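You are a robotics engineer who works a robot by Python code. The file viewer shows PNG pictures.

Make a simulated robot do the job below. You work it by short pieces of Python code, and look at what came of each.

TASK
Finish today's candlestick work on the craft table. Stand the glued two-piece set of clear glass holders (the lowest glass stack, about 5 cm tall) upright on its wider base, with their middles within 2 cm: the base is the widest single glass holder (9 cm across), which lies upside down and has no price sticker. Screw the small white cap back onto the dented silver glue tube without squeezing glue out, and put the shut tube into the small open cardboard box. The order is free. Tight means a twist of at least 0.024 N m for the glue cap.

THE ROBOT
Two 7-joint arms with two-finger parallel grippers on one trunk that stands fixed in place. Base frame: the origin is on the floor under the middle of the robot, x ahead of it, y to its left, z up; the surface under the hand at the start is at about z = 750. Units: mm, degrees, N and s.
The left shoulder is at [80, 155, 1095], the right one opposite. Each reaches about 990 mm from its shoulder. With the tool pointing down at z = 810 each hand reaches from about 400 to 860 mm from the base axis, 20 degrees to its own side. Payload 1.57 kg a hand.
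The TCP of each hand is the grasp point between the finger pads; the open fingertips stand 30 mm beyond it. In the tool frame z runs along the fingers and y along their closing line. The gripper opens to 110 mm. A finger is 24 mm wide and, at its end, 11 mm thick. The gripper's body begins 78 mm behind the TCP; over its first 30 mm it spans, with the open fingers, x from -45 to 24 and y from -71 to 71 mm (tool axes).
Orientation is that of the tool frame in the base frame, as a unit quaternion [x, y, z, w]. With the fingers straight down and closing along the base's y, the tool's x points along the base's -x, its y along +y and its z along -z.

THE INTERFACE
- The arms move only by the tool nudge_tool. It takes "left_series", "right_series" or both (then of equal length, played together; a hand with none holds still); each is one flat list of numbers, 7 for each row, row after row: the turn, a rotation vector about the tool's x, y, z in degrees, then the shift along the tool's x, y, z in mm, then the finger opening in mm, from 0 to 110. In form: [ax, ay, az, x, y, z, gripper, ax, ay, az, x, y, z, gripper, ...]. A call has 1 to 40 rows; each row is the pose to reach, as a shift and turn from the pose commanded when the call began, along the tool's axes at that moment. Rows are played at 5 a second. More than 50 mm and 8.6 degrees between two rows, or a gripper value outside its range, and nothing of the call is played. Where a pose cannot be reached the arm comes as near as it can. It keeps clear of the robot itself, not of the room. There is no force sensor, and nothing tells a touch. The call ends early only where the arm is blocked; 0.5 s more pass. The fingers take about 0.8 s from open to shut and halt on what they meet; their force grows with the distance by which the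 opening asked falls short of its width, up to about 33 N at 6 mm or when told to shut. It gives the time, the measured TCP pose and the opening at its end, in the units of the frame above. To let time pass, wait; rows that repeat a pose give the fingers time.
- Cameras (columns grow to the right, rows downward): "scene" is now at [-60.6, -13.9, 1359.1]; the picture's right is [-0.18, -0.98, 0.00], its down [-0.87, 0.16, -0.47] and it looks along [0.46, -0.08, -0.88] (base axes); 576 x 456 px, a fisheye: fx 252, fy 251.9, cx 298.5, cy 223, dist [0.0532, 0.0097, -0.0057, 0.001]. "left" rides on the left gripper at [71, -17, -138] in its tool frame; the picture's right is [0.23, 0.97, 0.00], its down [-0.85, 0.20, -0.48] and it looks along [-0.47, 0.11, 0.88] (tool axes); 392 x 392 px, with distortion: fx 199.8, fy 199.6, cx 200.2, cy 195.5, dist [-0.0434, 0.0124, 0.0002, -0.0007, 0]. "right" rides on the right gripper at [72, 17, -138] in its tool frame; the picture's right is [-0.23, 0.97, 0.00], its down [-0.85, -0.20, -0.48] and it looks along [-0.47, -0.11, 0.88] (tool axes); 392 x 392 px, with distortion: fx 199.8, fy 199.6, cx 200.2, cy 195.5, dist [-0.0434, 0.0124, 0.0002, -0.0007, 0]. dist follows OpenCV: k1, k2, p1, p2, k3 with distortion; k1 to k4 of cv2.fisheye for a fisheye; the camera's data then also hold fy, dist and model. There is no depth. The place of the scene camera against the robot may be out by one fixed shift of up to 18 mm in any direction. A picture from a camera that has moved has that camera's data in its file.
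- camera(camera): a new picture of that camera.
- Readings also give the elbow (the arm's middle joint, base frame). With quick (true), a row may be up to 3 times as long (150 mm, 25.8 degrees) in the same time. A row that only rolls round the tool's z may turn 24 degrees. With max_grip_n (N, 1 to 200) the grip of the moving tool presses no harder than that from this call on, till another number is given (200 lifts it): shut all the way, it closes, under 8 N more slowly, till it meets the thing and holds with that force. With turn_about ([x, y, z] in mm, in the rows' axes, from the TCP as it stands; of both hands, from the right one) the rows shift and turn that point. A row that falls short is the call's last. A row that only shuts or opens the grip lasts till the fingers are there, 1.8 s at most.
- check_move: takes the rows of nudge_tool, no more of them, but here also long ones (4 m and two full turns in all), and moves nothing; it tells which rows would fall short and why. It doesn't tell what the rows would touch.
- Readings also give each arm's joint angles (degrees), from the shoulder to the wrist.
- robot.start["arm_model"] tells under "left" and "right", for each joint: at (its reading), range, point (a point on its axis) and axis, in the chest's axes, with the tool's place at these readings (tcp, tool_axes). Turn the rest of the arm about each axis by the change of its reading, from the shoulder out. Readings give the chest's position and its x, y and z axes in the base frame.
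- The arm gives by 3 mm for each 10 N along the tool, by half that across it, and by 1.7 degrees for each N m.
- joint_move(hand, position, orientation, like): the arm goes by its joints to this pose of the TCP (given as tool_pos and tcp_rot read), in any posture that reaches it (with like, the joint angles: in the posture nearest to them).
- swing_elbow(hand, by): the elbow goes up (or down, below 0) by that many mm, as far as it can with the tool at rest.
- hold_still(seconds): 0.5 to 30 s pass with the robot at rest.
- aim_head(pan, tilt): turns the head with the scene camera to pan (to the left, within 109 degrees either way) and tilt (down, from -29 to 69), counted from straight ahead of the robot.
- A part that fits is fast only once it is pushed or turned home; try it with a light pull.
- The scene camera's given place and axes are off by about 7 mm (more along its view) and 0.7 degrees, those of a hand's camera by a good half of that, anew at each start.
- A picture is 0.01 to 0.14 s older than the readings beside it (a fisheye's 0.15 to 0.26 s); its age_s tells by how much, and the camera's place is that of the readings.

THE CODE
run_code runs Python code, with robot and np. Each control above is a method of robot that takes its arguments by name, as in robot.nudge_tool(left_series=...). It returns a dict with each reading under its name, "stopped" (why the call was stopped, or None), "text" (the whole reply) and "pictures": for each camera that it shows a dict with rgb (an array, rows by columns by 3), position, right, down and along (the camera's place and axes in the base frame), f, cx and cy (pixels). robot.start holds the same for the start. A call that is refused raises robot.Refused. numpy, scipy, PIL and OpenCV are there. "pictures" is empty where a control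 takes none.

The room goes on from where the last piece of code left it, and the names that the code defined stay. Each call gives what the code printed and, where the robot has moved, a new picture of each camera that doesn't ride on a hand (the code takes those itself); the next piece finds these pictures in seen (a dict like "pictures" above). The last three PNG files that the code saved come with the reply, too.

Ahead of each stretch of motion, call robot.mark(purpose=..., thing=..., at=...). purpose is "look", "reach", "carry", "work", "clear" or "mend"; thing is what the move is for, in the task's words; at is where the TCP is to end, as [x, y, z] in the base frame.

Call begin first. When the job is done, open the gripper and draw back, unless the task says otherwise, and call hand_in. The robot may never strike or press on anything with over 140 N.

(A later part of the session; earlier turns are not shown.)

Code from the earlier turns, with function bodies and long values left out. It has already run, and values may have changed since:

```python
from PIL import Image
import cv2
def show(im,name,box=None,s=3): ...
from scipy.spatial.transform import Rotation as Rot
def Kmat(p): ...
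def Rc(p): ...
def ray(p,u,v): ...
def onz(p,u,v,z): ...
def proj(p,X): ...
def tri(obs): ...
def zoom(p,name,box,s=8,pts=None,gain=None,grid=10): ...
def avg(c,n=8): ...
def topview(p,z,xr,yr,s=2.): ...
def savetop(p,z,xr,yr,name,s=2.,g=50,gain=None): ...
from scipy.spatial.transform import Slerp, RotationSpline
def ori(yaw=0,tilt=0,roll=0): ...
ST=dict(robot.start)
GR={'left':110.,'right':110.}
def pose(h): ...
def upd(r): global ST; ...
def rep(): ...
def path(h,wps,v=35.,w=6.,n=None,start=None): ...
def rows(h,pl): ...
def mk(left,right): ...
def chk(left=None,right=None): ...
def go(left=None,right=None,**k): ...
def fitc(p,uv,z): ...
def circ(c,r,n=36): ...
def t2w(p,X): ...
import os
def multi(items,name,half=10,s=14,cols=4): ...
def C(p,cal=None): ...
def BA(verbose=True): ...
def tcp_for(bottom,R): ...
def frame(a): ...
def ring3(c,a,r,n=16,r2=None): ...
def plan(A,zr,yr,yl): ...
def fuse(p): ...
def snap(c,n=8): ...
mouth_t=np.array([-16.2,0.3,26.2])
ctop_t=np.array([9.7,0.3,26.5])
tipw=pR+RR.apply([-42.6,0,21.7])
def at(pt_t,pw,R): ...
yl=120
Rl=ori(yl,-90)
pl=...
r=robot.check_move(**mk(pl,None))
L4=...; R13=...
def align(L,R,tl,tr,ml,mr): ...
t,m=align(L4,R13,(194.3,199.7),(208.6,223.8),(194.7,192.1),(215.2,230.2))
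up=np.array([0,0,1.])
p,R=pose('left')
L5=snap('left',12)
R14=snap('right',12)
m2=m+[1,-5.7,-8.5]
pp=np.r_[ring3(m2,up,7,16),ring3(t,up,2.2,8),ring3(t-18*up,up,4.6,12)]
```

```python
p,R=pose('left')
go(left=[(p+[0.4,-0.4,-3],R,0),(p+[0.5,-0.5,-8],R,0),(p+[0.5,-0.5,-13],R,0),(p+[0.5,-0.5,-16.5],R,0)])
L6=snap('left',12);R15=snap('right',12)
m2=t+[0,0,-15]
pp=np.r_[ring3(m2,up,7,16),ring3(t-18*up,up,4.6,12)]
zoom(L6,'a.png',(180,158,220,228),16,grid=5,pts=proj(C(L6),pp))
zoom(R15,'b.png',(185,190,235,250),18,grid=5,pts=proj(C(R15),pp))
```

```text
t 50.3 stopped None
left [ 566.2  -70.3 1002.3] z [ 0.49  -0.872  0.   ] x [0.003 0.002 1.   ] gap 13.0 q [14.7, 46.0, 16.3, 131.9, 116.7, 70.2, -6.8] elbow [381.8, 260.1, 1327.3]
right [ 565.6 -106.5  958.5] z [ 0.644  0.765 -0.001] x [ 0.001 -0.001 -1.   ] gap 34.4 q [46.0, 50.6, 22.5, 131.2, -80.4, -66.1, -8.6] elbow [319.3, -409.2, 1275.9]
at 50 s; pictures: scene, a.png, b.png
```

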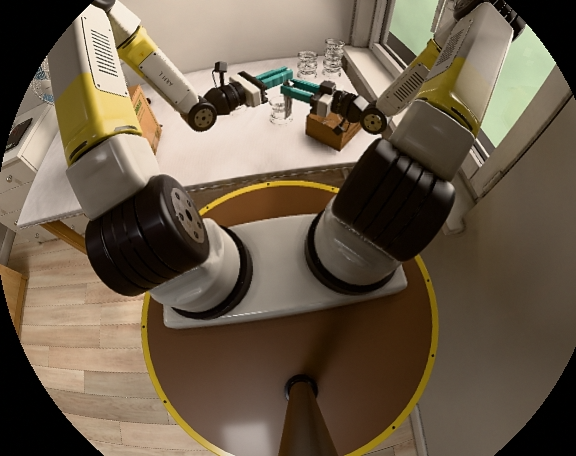

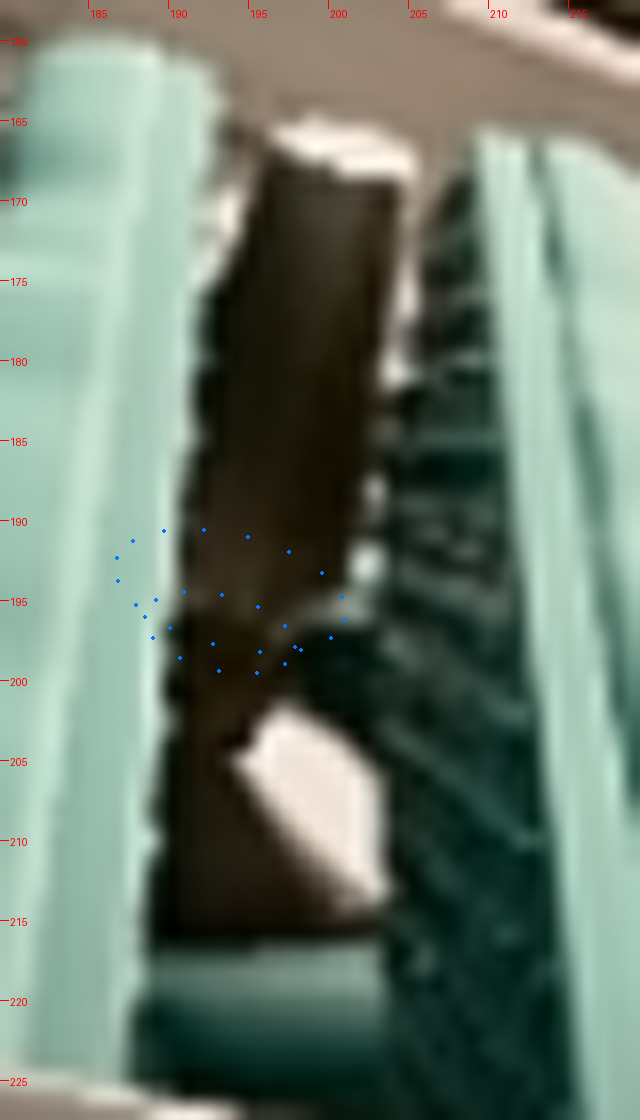

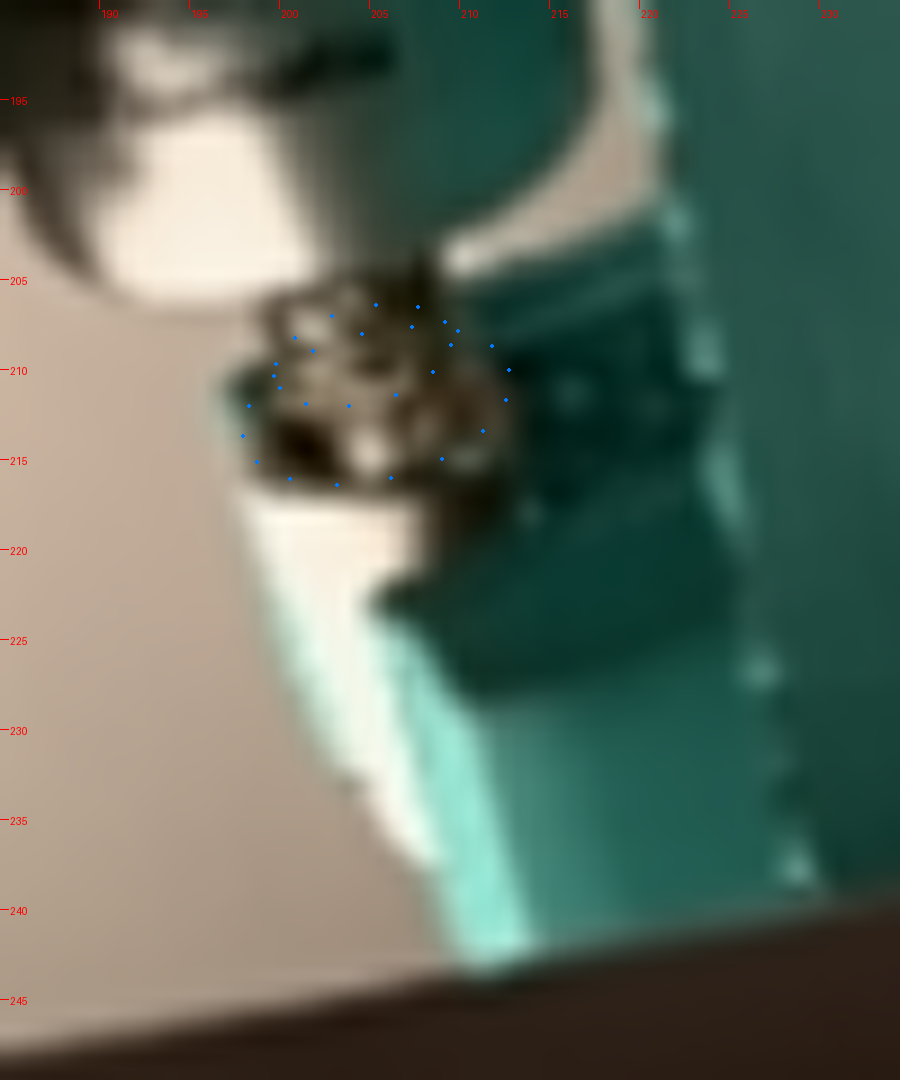

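```python
p,R=pose('left')
go(left=[(p+[0,0,-2.2],R,0),(p+[0,0,-4.2],R,0),(p+[0,0,-5.5],R,0)])
L7=snap('left',12);R16=snap('right',12)
m2=t+[0,0,-20]
pp=np.r_[ring3(m2,up,7,16)]
zoom(L7,'a.png',(180,158,220,228),16,grid=5,gain=(0,200))
zoom(R16,'b.png',(185,190,235,250),18,grid=5,pts=proj(C(R16),pp))
def flow(a,b,box):
    x0,y0,x1,y1=box; A_=a['rgb'][y0:y1,x0:x1].mean(2).astype(np.float32); B_=b['rgb'][y0:y1,x0:x1].mean(2).astype(np.float32)
    M=np.eye(2,3,dtype=np.float32)
    try: cc,M=cv2.findTransformECC(A_,B_,M,cv2.MOTION_TRANSLATION,(3,100,1e-5),None,1); return M[:,2].round(2),round(cc,3)
    except Exception as e: return None
print('tube text',flow(R13,R16,(160,80,195,160)),'tail',flow(R13,R16,(170,12,200,40)),'cap top',flow(L6,L7,(195,162,207,172)))
```

```text
t 51.1 stopped None
left [565.6 -70.3 997.2] z [ 0.49  -0.872  0.   ] x [0.003 0.002 1.   ] gap 13.0 q [14.7, 46.9, 16.1, 131.6, 116.6, 70.5, -7.4] elbow [387.6, 260.8, 1320.4]
right [ 565.7 -106.7  958.4] z [ 0.642  0.767 -0.001] x [ 0.001 -0.001 -1.   ] gap 34.4 q [46.0, 50.6, 22.5, 131.2, -80.4, -66.1, -8.5] elbow [319.3, -409.2, 1275.9]
tube text (array([ 0.03, -0.1 ], dtype=float32), 0.997) tail (array([0.04, 0.19], dtype=float32), 0.994) cap top (array([0.13, 0.05], dtype=float32), 0.971)
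at 51 s; pictures: scene, a.png, b.png
```

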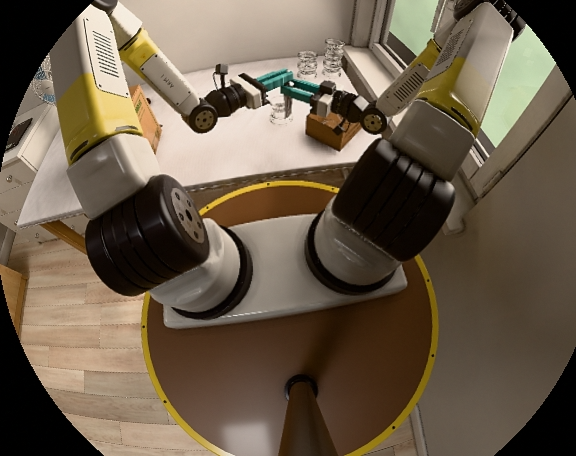

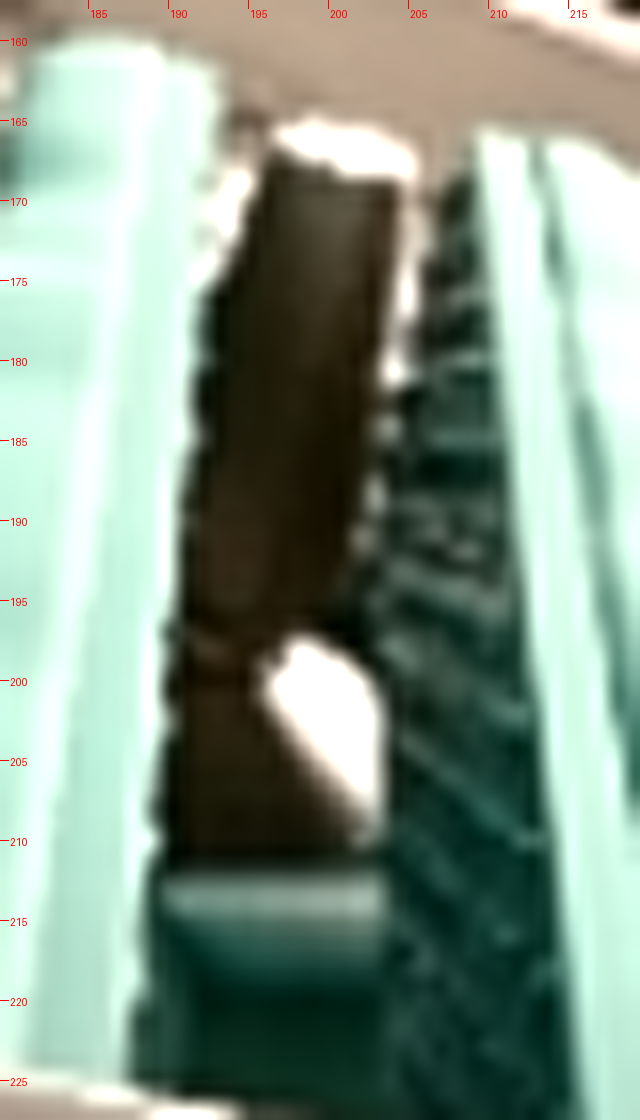

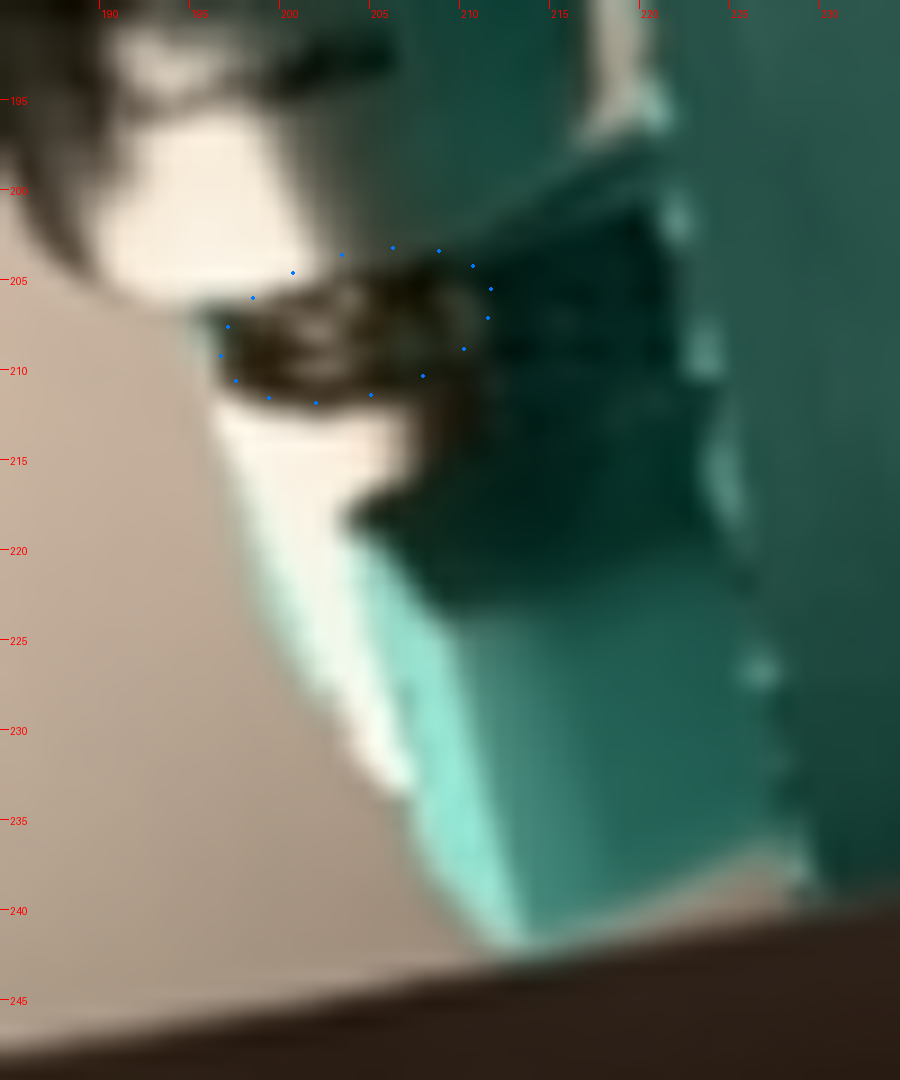

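```python
p,R=pose('left')
go(left=[(p+[0,0,-1.5],R,0),(p+[0,0,-1.5],R,0),(p+[0,0,-1.5],R,28)])
L8=snap('left',12);R17=snap('right',12)
m2=t+[0,0,-21]
pp=np.r_[ring3(m2,up,7,16),ring3(m2+26*up,up,4.3,10)]
zoom(L8,'a.png',(175,158,225,228),16,grid=5,gain=(0,200))
zoom(R17,'b.png',(185,190,235,250),18,grid=5,pts=proj(C(R17),pp))
print('tube text',flow(R13,R17,(160,80,195,160)),'cap top',flow(L7,L8,(195,162,207,172)))
```

```text
t 52.2 stopped None
left [565.8 -70.7 995.7] z [ 0.5   -0.866 -0.002] x [ 0.003 -0.     1.   ] gap 28.1 q [14.6, 47.1, 16.1, 131.9, 117.3, 70.7, -8.1] elbow [387.2, 261.8, 1318.5]
right [ 565.6 -106.5  958.6] z [ 0.644  0.765 -0.001] x [ 0.001 -0.001 -1.   ] gap 34.4 q [45.9, 50.6, 22.5, 131.2, -80.4, -66.1, -8.5] elbow [319.3, -409.2, 1275.9]
tube text (array([ 0.6 , -0.44], dtype=float32), 0.982) cap top (array([-0.03,  0.86], dtype=float32), 0.903)
at 52 s; pictures: scene, a.png, b.png
```

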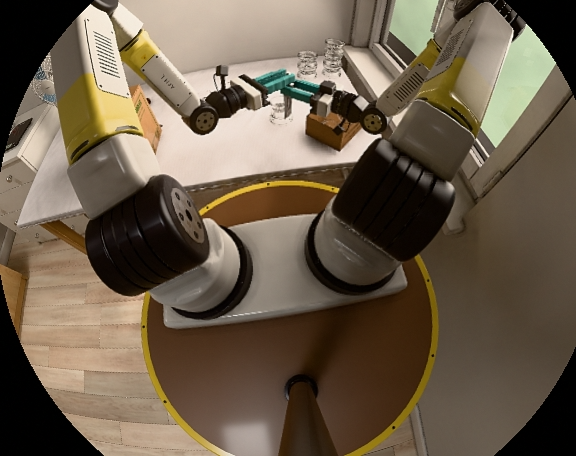

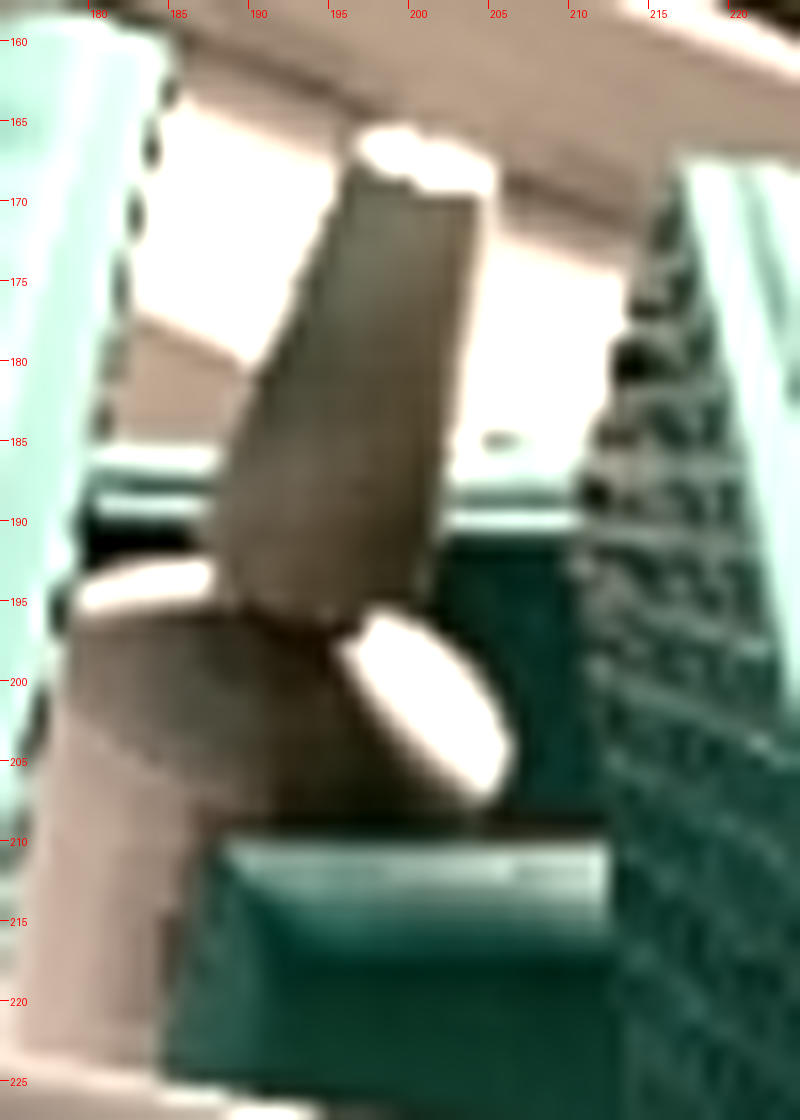

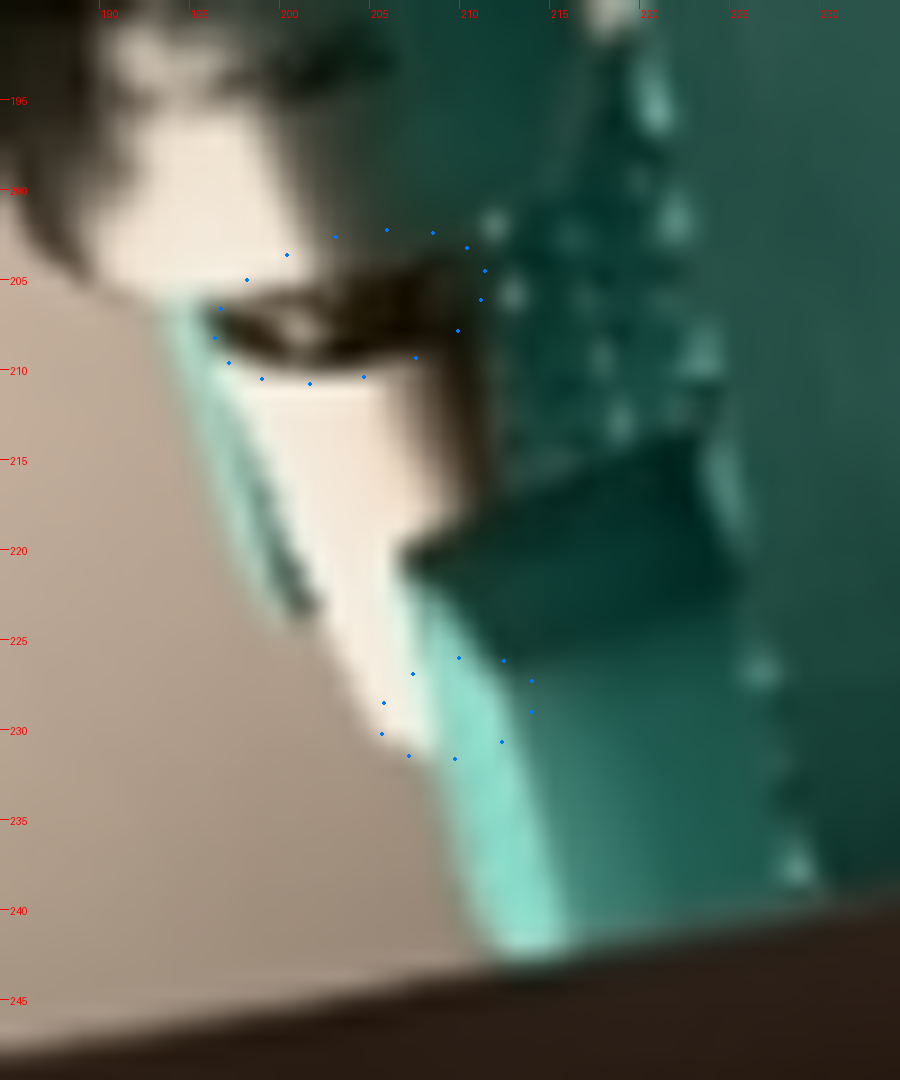

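```python
ct,e=tri([(C(L8),201,167.7),(C(R17),209.7,228.6)]); print(ct,e, t2w(L8,[9,0.3,26.3]))
axis=np.array([*((ct+t2w(L8,[9,0.3,26.3]))/2)[:2]]); zm=L8['tp'][2]-17.0; print(axis,zm)
ST['left_tool_pos']=list(L8['tp'].round(2))
p,R=pose('left'); e0_=p+R.apply([0,0,29.5]); e1_=np.array([*axis,zm+5.5])
n=19; pl=[]
tt=np.linspace(0,1,2001); vel=np.minimum(1,np.minimum(tt/.2,(1-tt)/.2)); cs=np.cumsum(vel); cs/=cs[-1]
sl=Slerp([0,1],Rot.concatenate([R,ori(120,0)]))
for i in range(1,n+1):
    s=float(np.clip(np.interp(i/n,tt,cs),0,1)); Ri=sl(s)
    e=e0_+(e1_-e0_)*np.array([s,s,s**3])+np.array([0,0,3*np.sin(np.pi*s)])
    pl.append((e-Ri.apply([0,0,29.5]),Ri,34. if s<0.9 else 28.))
r=robot.check_move(**mk(pl,None)); print(r['text'])
if 'every row' in r['text']:
    robot.mark(purpose='reach',thing='white cap',at=[float(x) for x in pl[-1][0].round()])
    go(left=pl)
    L9=snap('left',12);R18=snap('right',12)
    zoom(L9,'a.png',(160,135,240,215),14,grid=5,pts=proj(C(L9),np.r_[ring3(t2w(L9,[0,0,35]),up,7,16),ring3(t2w(L9,[0,0,9]),up,4.3,10)]))
    zoom(R18,'b.png',(175,185,245,255),16,grid=5,pts=proj(C(R18),pp))
    print('tube text',flow(R17,R18,(160,80,195,160)))
```

```text
[ 577.5  -93.  1004.3] [0.3, 0.3] [ 577.82246977  -93.54573038 1004.23069225]
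[577.66123488 -93.27286519] 978.2840826908649
every row is in reach
t 56.8 stopped None
left [ 576.9  -93.1 1012.9] z [ 0.003 -0.002 -1.   ] x [ 0.494 -0.87   0.003] gap 28.1 q [-47.0, 38.2, -27.1, 90.8, 9.5, 58.0, 138.8] elbow [276.3, 15.1, 1405.9]
right [ 565.6 -107.   958.5] z [0.641 0.767 0.001] x [ 0.002 -0.001 -1.   ] gap 34.4 q [45.9, 50.6, 22.5, 131.2, -80.4, -66.0, -8.6] elbow [319.3, -409.2, 1275.9]
tube text (array([-0.  ,  0.01], dtype=float32), 1.0)
at 57 s; pictures: scene, a.png, b.png
```

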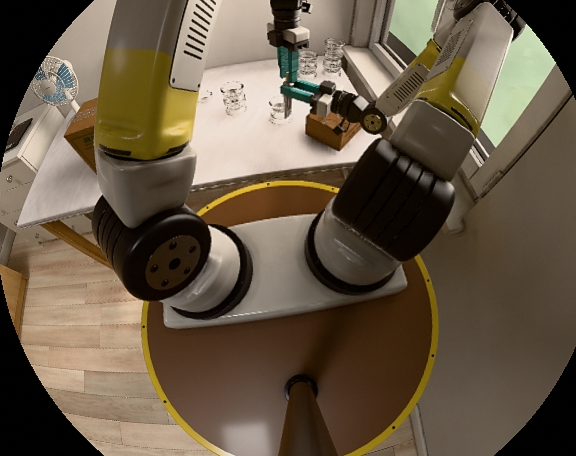

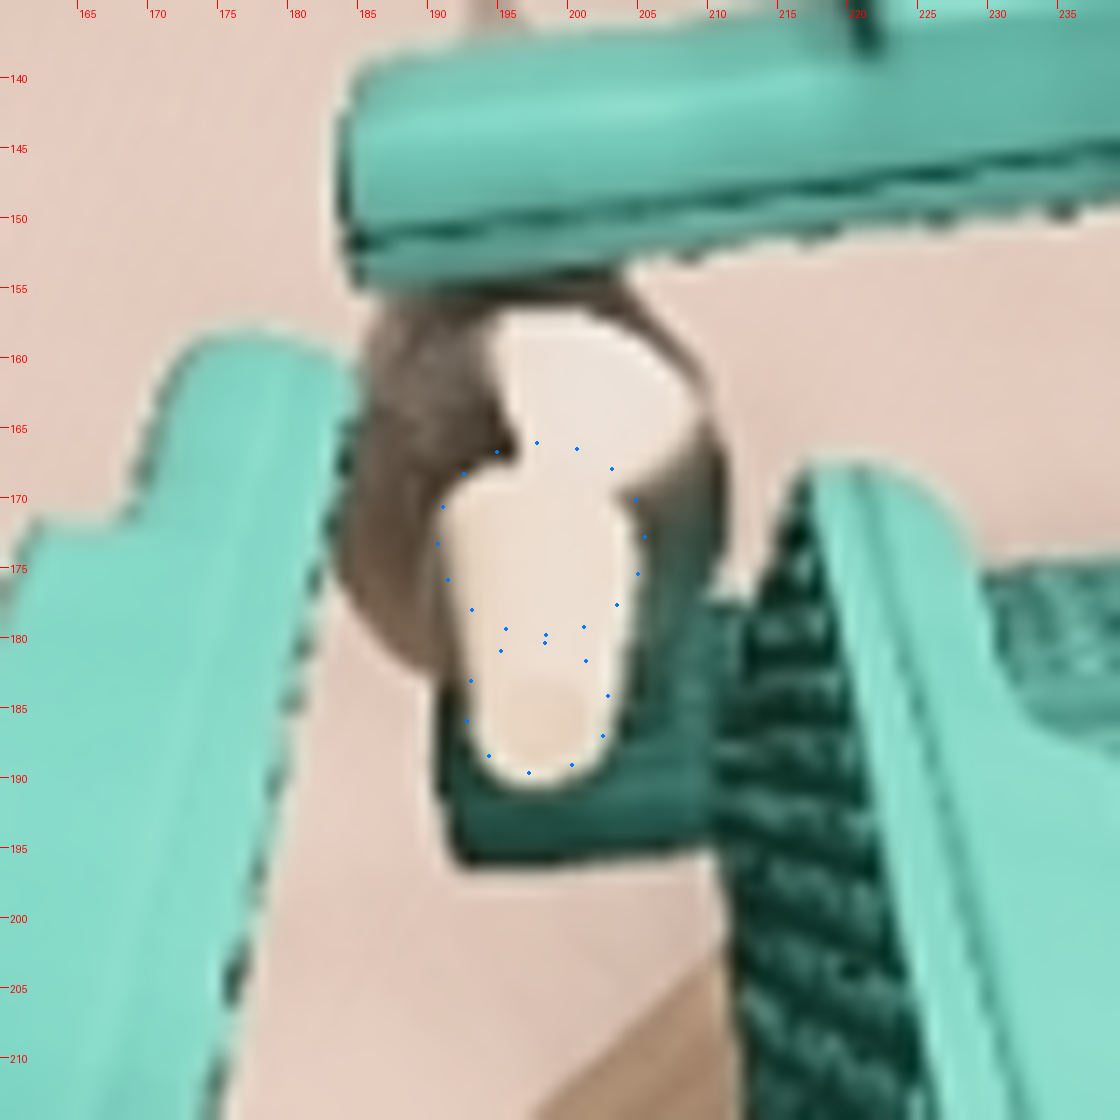

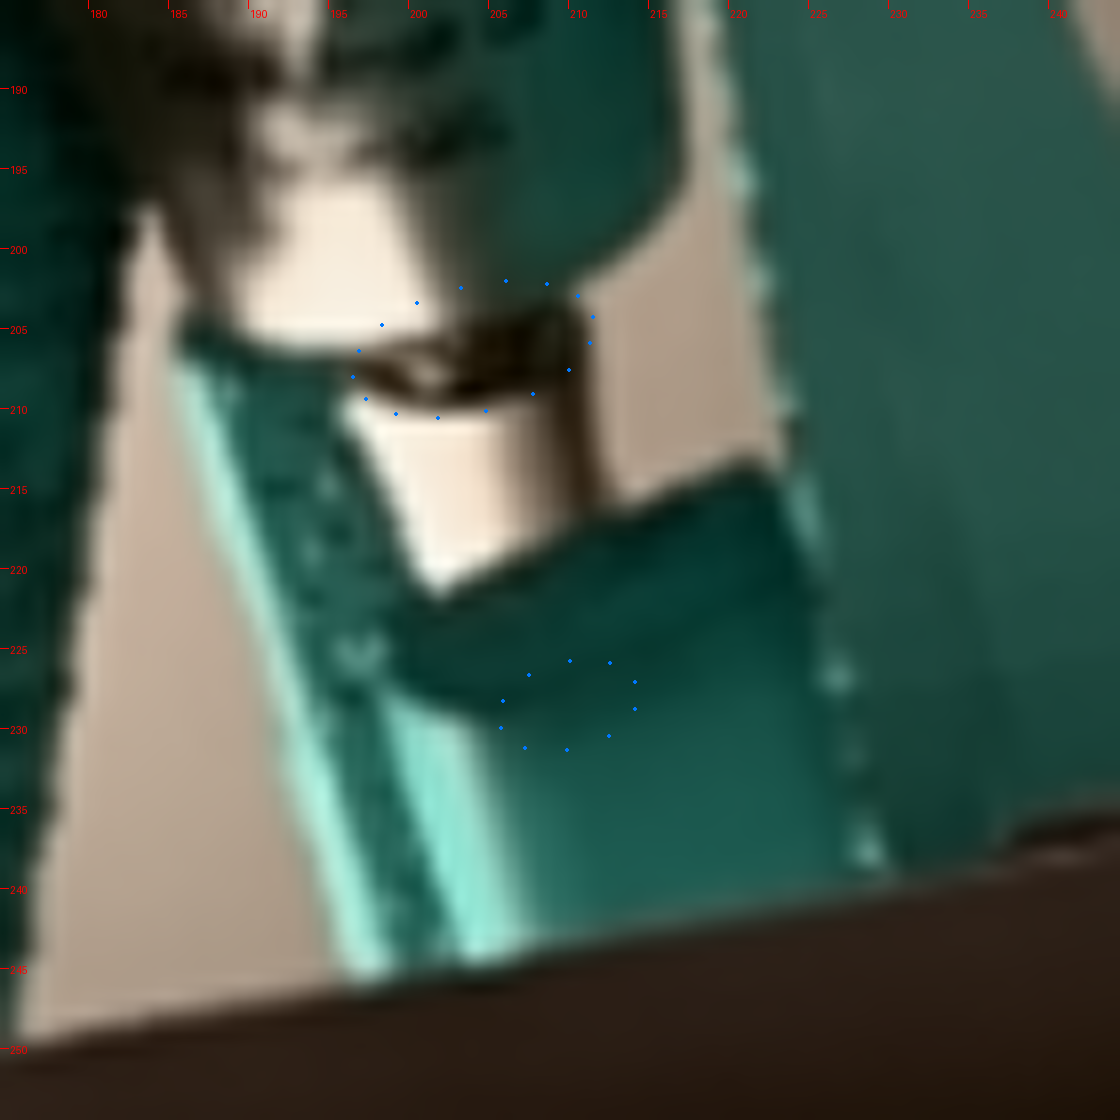

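```python
F=[[x,y,29.3] for x in (-11.4,11.4) for y in (-14.05,14.05)]
print(np.c_[np.array(F),proj(C(R18),t2w(L9,F))].round(1))
print(proj(C(R18),t2w(L9,[[0,0,35],[0,0,9]])), proj(C(L9),t2w(L9,[[0,0,35],[0,0,9]])))
zoom(R18,'b.png',(175,195,235,245),20,grid=5,pts=proj(C(R18),np.r_[t2w(L9,F),ring3(t2w(L9,[0,0,35]),up,7,16)]),gain=(0,160))
X,e=tri([(C(L9),197.9,173.4),(C(R18),203.8,205.9)]); print(X,e,L9['tR'].inv().apply(X-L9['tp']))
```

```text
[[-11.4 -14.   29.3 210.2 201.4]
 [-11.4  14.   29.3 222.6 214.1]
 [ 11.4 -14.   29.3 189.  210. ]
 [ 11.4  14.   29.3 198.7 224.3]]
[[203.48348143 206.77231063]
 [209.57094087 229.14022143]] [[198.15261308 173.10876094]
 [197.86986605 185.12184911]]
[577.3 -93.1 977.8] [0.0, 0.0] [-0.61740245 -0.13215611 35.63516648]
at 57 s; pictures: b.png
```

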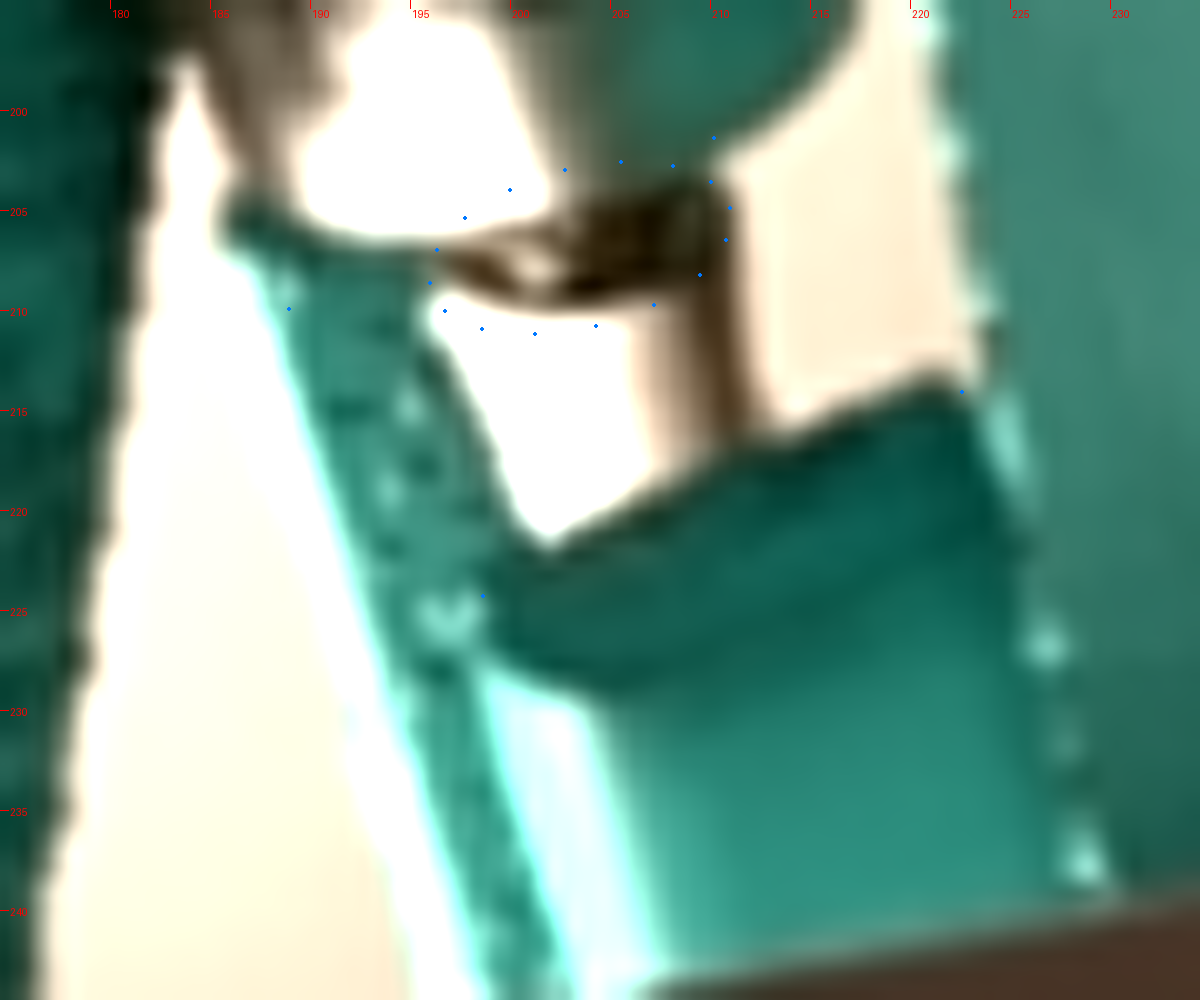

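```python
robot.mark(purpose='work',thing='white cap onto the glue tube',at=[577,-93,1011])
def raw(rowsl,**k):
    r=robot.nudge_tool(left_series=[float(x) for row in rowsl for x in row],**k); upd(r); GR['left']=rowsl[-1][6]; rep(); return r
raw([[0,0,0,-0.6,-0.1,0,18],[0,0,0,-0.6,-0.1,0,0]],max_grip_n=6)
L10=snap('left');R19=snap('right')
angs=[4,11,19,27.4,35.8,44.2,52.6,61,69.4,77.8,86.2,94,100]
raw([[0,0,a,0,0,0.4+a/360*1.5,0] for a in angs])
L11=snap('left');R20=snap('right')
def side(ps,name,box,s=12,gain=None):
    ims=[]
    for p in ps:
        zoom(p,'/tmp/t.png',box,s,grid=5,gain=gain); ims.append(Image.open('/tmp/t.png').copy())
    os.remove('/tmp/t.png')
    o=Image.new('RGB',(sum(i.width for i in ims),ims[0].height)); x=0
    for i in ims: o.paste(i,(x,0)); x+=i.width
    o.save(name)
side([R18,R19,R20],'a.png',(185,190,225,235),12)
side([L10,L11],'b.png',(170,145,225,205),12)
print('tube text',flow(R18,R19,(160,80,195,160)),flow(R18,R20,(160,80,195,160)))
```

```text
t 58.6 stopped None
left [ 577.8  -92.  1012.2] z [ 0.002  0.003 -1.   ] x [ 0.494 -0.87  -0.002] gap 13.4 q [-47.0, 38.2, -27.2, 90.8, 9.3, 58.1, 138.9] elbow [276.3, 15.1, 1405.9]
right [ 565.8 -107.   958.5] z [0.643 0.766 0.   ] x [ 0.  0. -1.] gap 34.4 q [45.9, 50.6, 22.5, 131.2, -80.3, -66.0, -8.6] elbow [319.3, -409.2, 1275.9]
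t 61.6 stopped None
left [ 578.5  -94.  1012.3] z [-0.001  0.004 -1.   ] x [-0.941 -0.339 -0.001] gap 12.8 q [-31.0, 35.9, -3.3, 90.4, -7.5, 58.3, 52.3] elbow [305.1, 73.9, 1408.9]
right [ 565.5 -108.6  959.8] z [0.642 0.767 0.001] x [ 0.001  0.001 -1.   ] gap 34.2 q [46.0, 50.6, 22.5, 131.2, -80.3, -66.1, -8.6] elbow [319.3, -409.2, 1275.9]
tube text (array([0.04, 0.08], dtype=float32), 0.997) (array([ 1.05, -0.91], dtype=float32), 0.968)
at 62 s; pictures: scene, a.png, b.png
```

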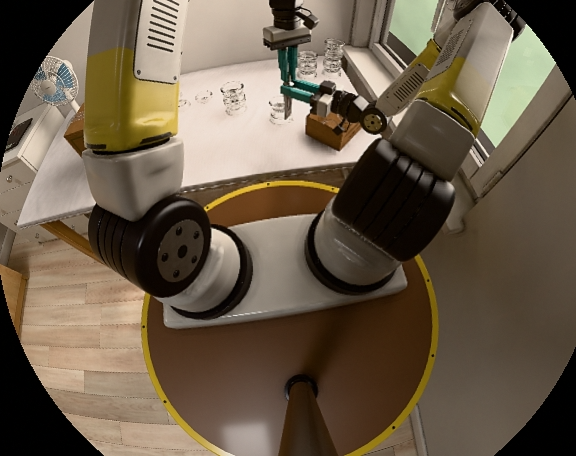

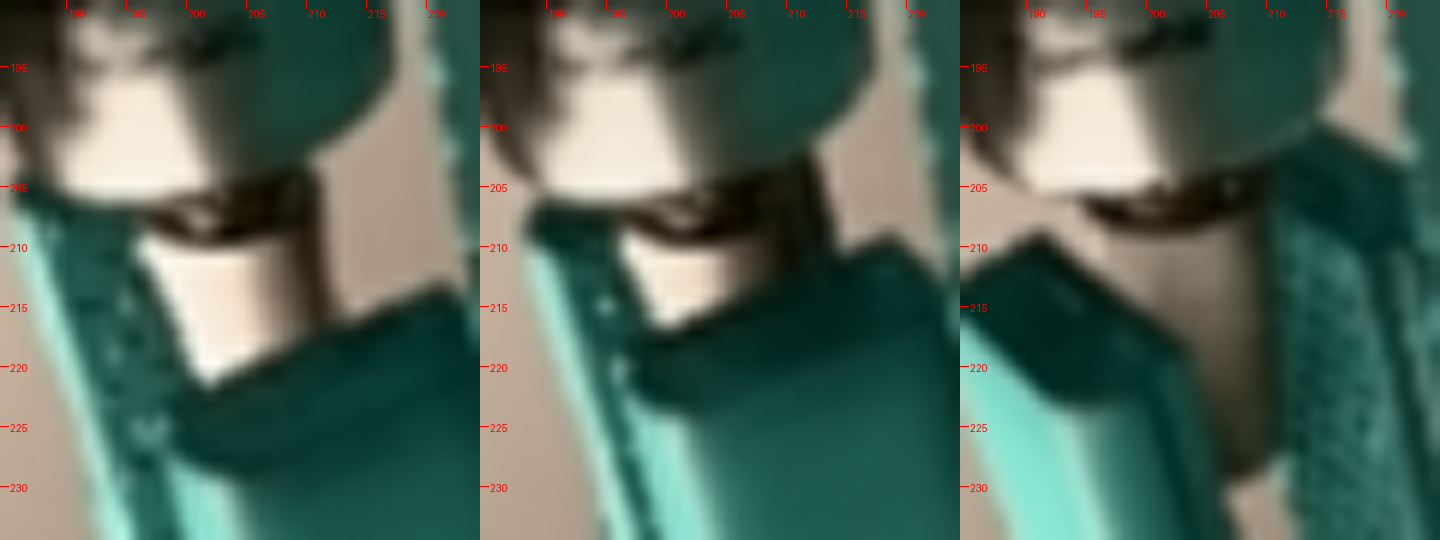

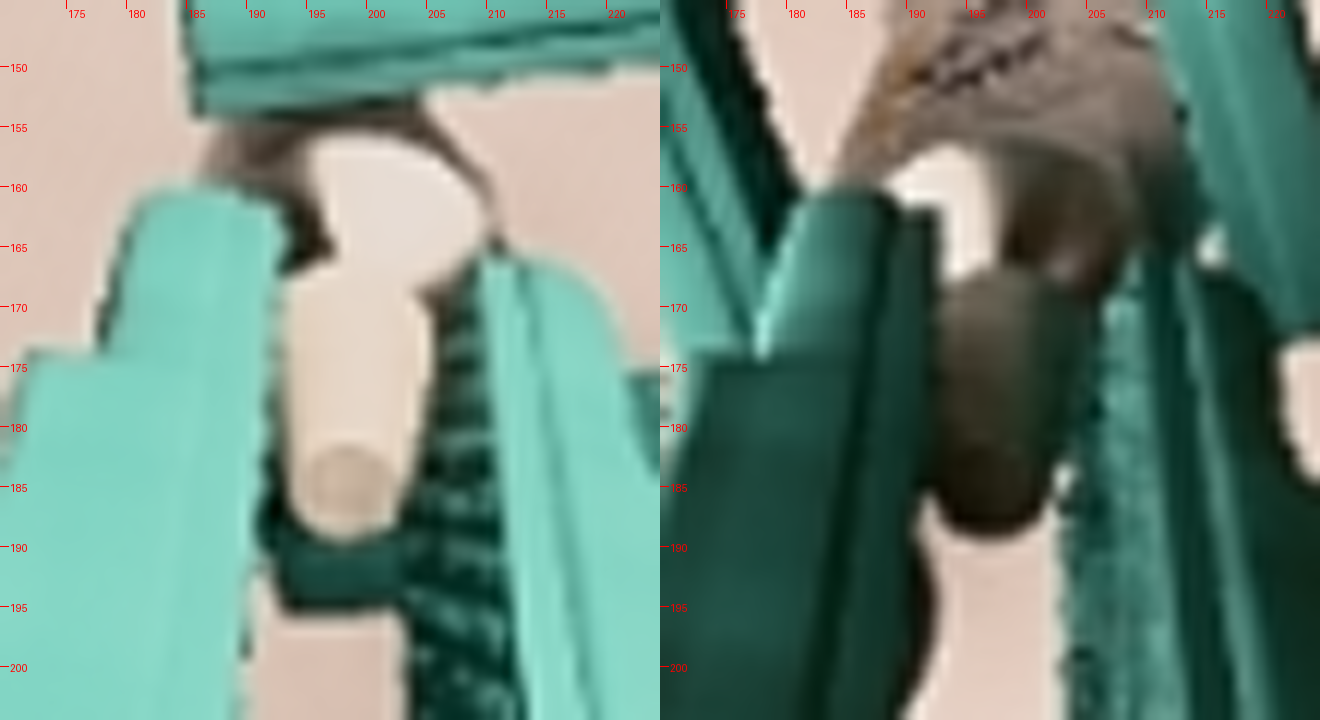

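```python
def track(a,b):
    return {n:flow(a,b,bx) for n,bx in (('T',(157,76,185,98)),('in',(172,140,198,162)),('small',(183,172,208,197)),('tailA',(176,12,198,34)),('tailB',(120,32,142,54)))}
print(track(R18,R20))
angs=[4,11,19,27.4,35.8,44.2,52.6,61,69.4,77.8,86.2,94.6,103,110]
raw([[0,0,a,0,0,a/360*1.5,0] for a in angs])
L12=snap('left');R21=snap('right')
side([R19,R20,R21],'a.png',(185,190,225,235),12)
side([L11,L12],'b.png',(170,145,225,205),12)
print(track(R20,R21))
```

```text
{'T': (array([ 1.89, -1.47], dtype=float32), 0.938), 'in': (array([ 0.57, -0.71], dtype=float32), 0.985), 'small': (array([-0.26, -0.41], dtype=float32), 0.972), 'tailA': (array([ 3.66, -2.04], dtype=float32), 0.989), 'tailB': (array([ 0.35, -0.18], dtype=float32), 0.842)}
t 64.7 stopped None
left [ 578.6  -93.7 1012. ] z [ 0.003 -0.003 -1.   ] x [ 0.006  1.    -0.003] gap 12.7 q [-13.6, 37.4, 22.1, 90.8, -24.2, 61.0, -45.1] elbow [332.1, 124.2, 1391.7]
right [ 565.6 -108.2  959.8] z [0.641 0.767 0.001] x [ 0.002 -0.001 -1.   ] gap 34.2 q [45.9, 50.6, 22.5, 131.2, -80.3, -66.1, -8.6] elbow [319.3, -409.2, 1275.9]
{'T': (array([ 1.13, -0.61], dtype=float32), 0.923), 'in': (array([ 0.35, -0.82], dtype=float32), 0.972), 'small': (array([-0.42, -0.31], dtype=float32), 0.961), 'tailA': (array([1.27, 0.87], dtype=float32), 0.997), 'tailB': (array([0.18, 0.07], dtype=float32), 0.916)}
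at 65 s; pictures: scene, a.png, b.png
```

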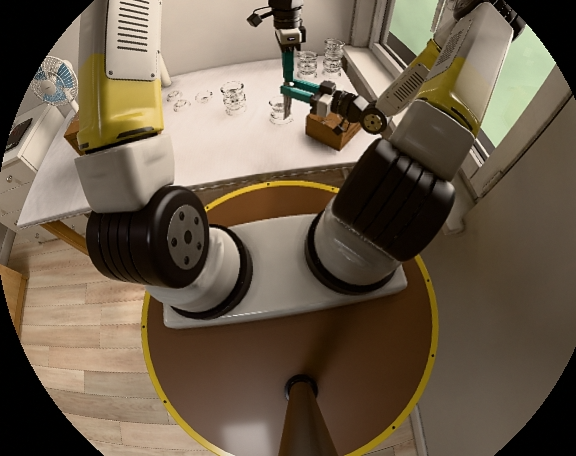

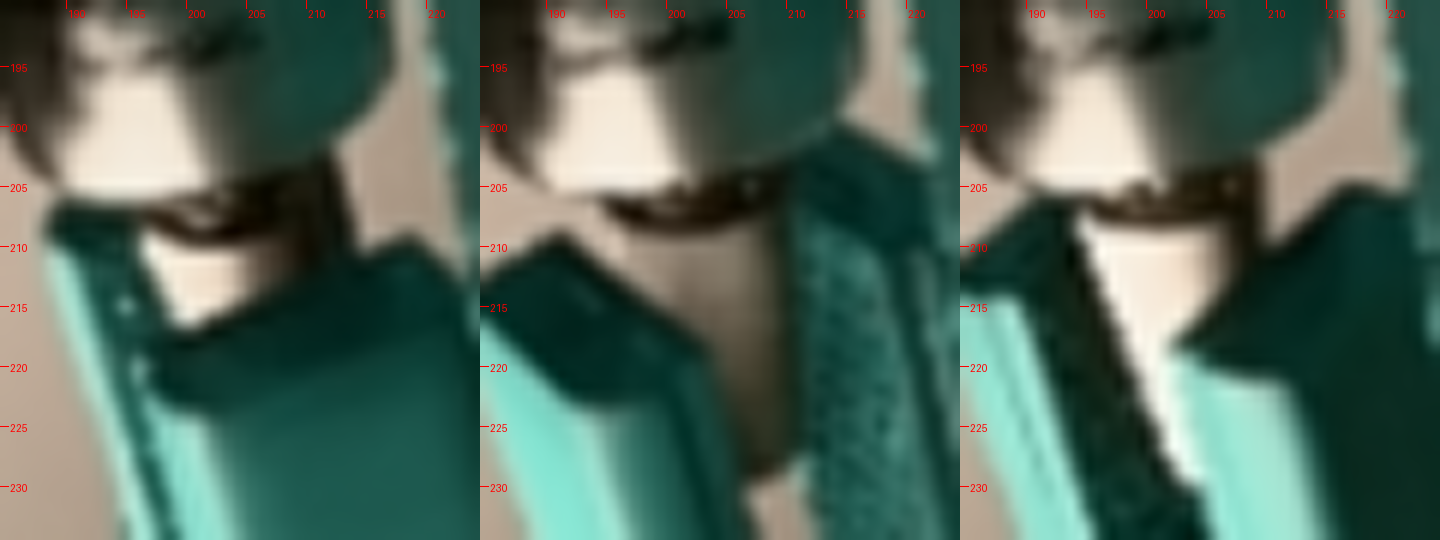

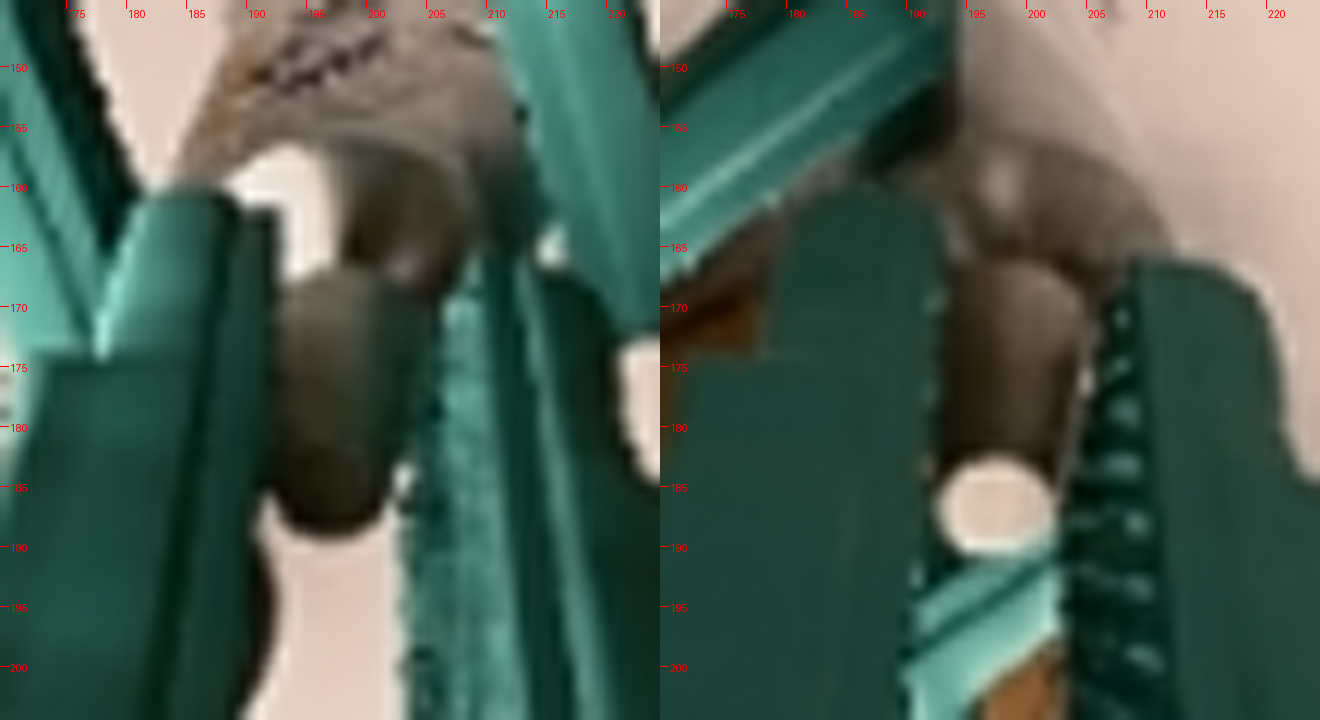

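```python
p,R=pose('left'); d=R.inv().apply(np.array([-0.766,0.643,0])*1.2)
angs=[4,11,19,27.4,35.8,44.2,52.6,61,69.4,77.8,86.2,94.6,103,110]
raw([[0,0,a,d[0]*min(1,a/40),d[1]*min(1,a/40),a/360*1.5,0] for a in angs])
L13=snap('left');R22=snap('right')
side([R20,R21,R22],'a.png',(185,190,225,235),12)
side([L12,L13],'b.png',(170,145,225,205),12)
side([R18,R21,R22],'c.png',(115,5,235,240),4)
print(track(R21,R22))
```

```text
t 67.8 stopped None
left [ 577.7  -93.  1012.3] z [ 0. -0. -1.] x [ 0.937 -0.35   0.   ] gap 12.6 q [1.8, 44.2, 47.2, 91.1, -41.7, 68.3, -142.7] elbow [373.4, 177.0, 1358.3]
right [ 565.5 -108.2  959.8] z [0.64  0.768 0.001] x [ 0.001  0.001 -1.   ] gap 34.1 q [46.0, 50.5, 22.5, 131.2, -80.4, -66.1, -8.6] elbow [319.3, -409.2, 1275.9]
{'T': (array([-4.39,  0.74], dtype=float32), 0.901), 'in': (array([-1.4 ,  0.63], dtype=float32), 0.958), 'small': (array([ 0.6 , -0.16], dtype=float32), 0.971), 'tailA': (array([-7.89, -1.13], dtype=float32), 0.991), 'tailB': (array([-0.63, -0.17], dtype=float32), 0.752)}
at 68 s; pictures: scene, a.png, b.png, c.png
```

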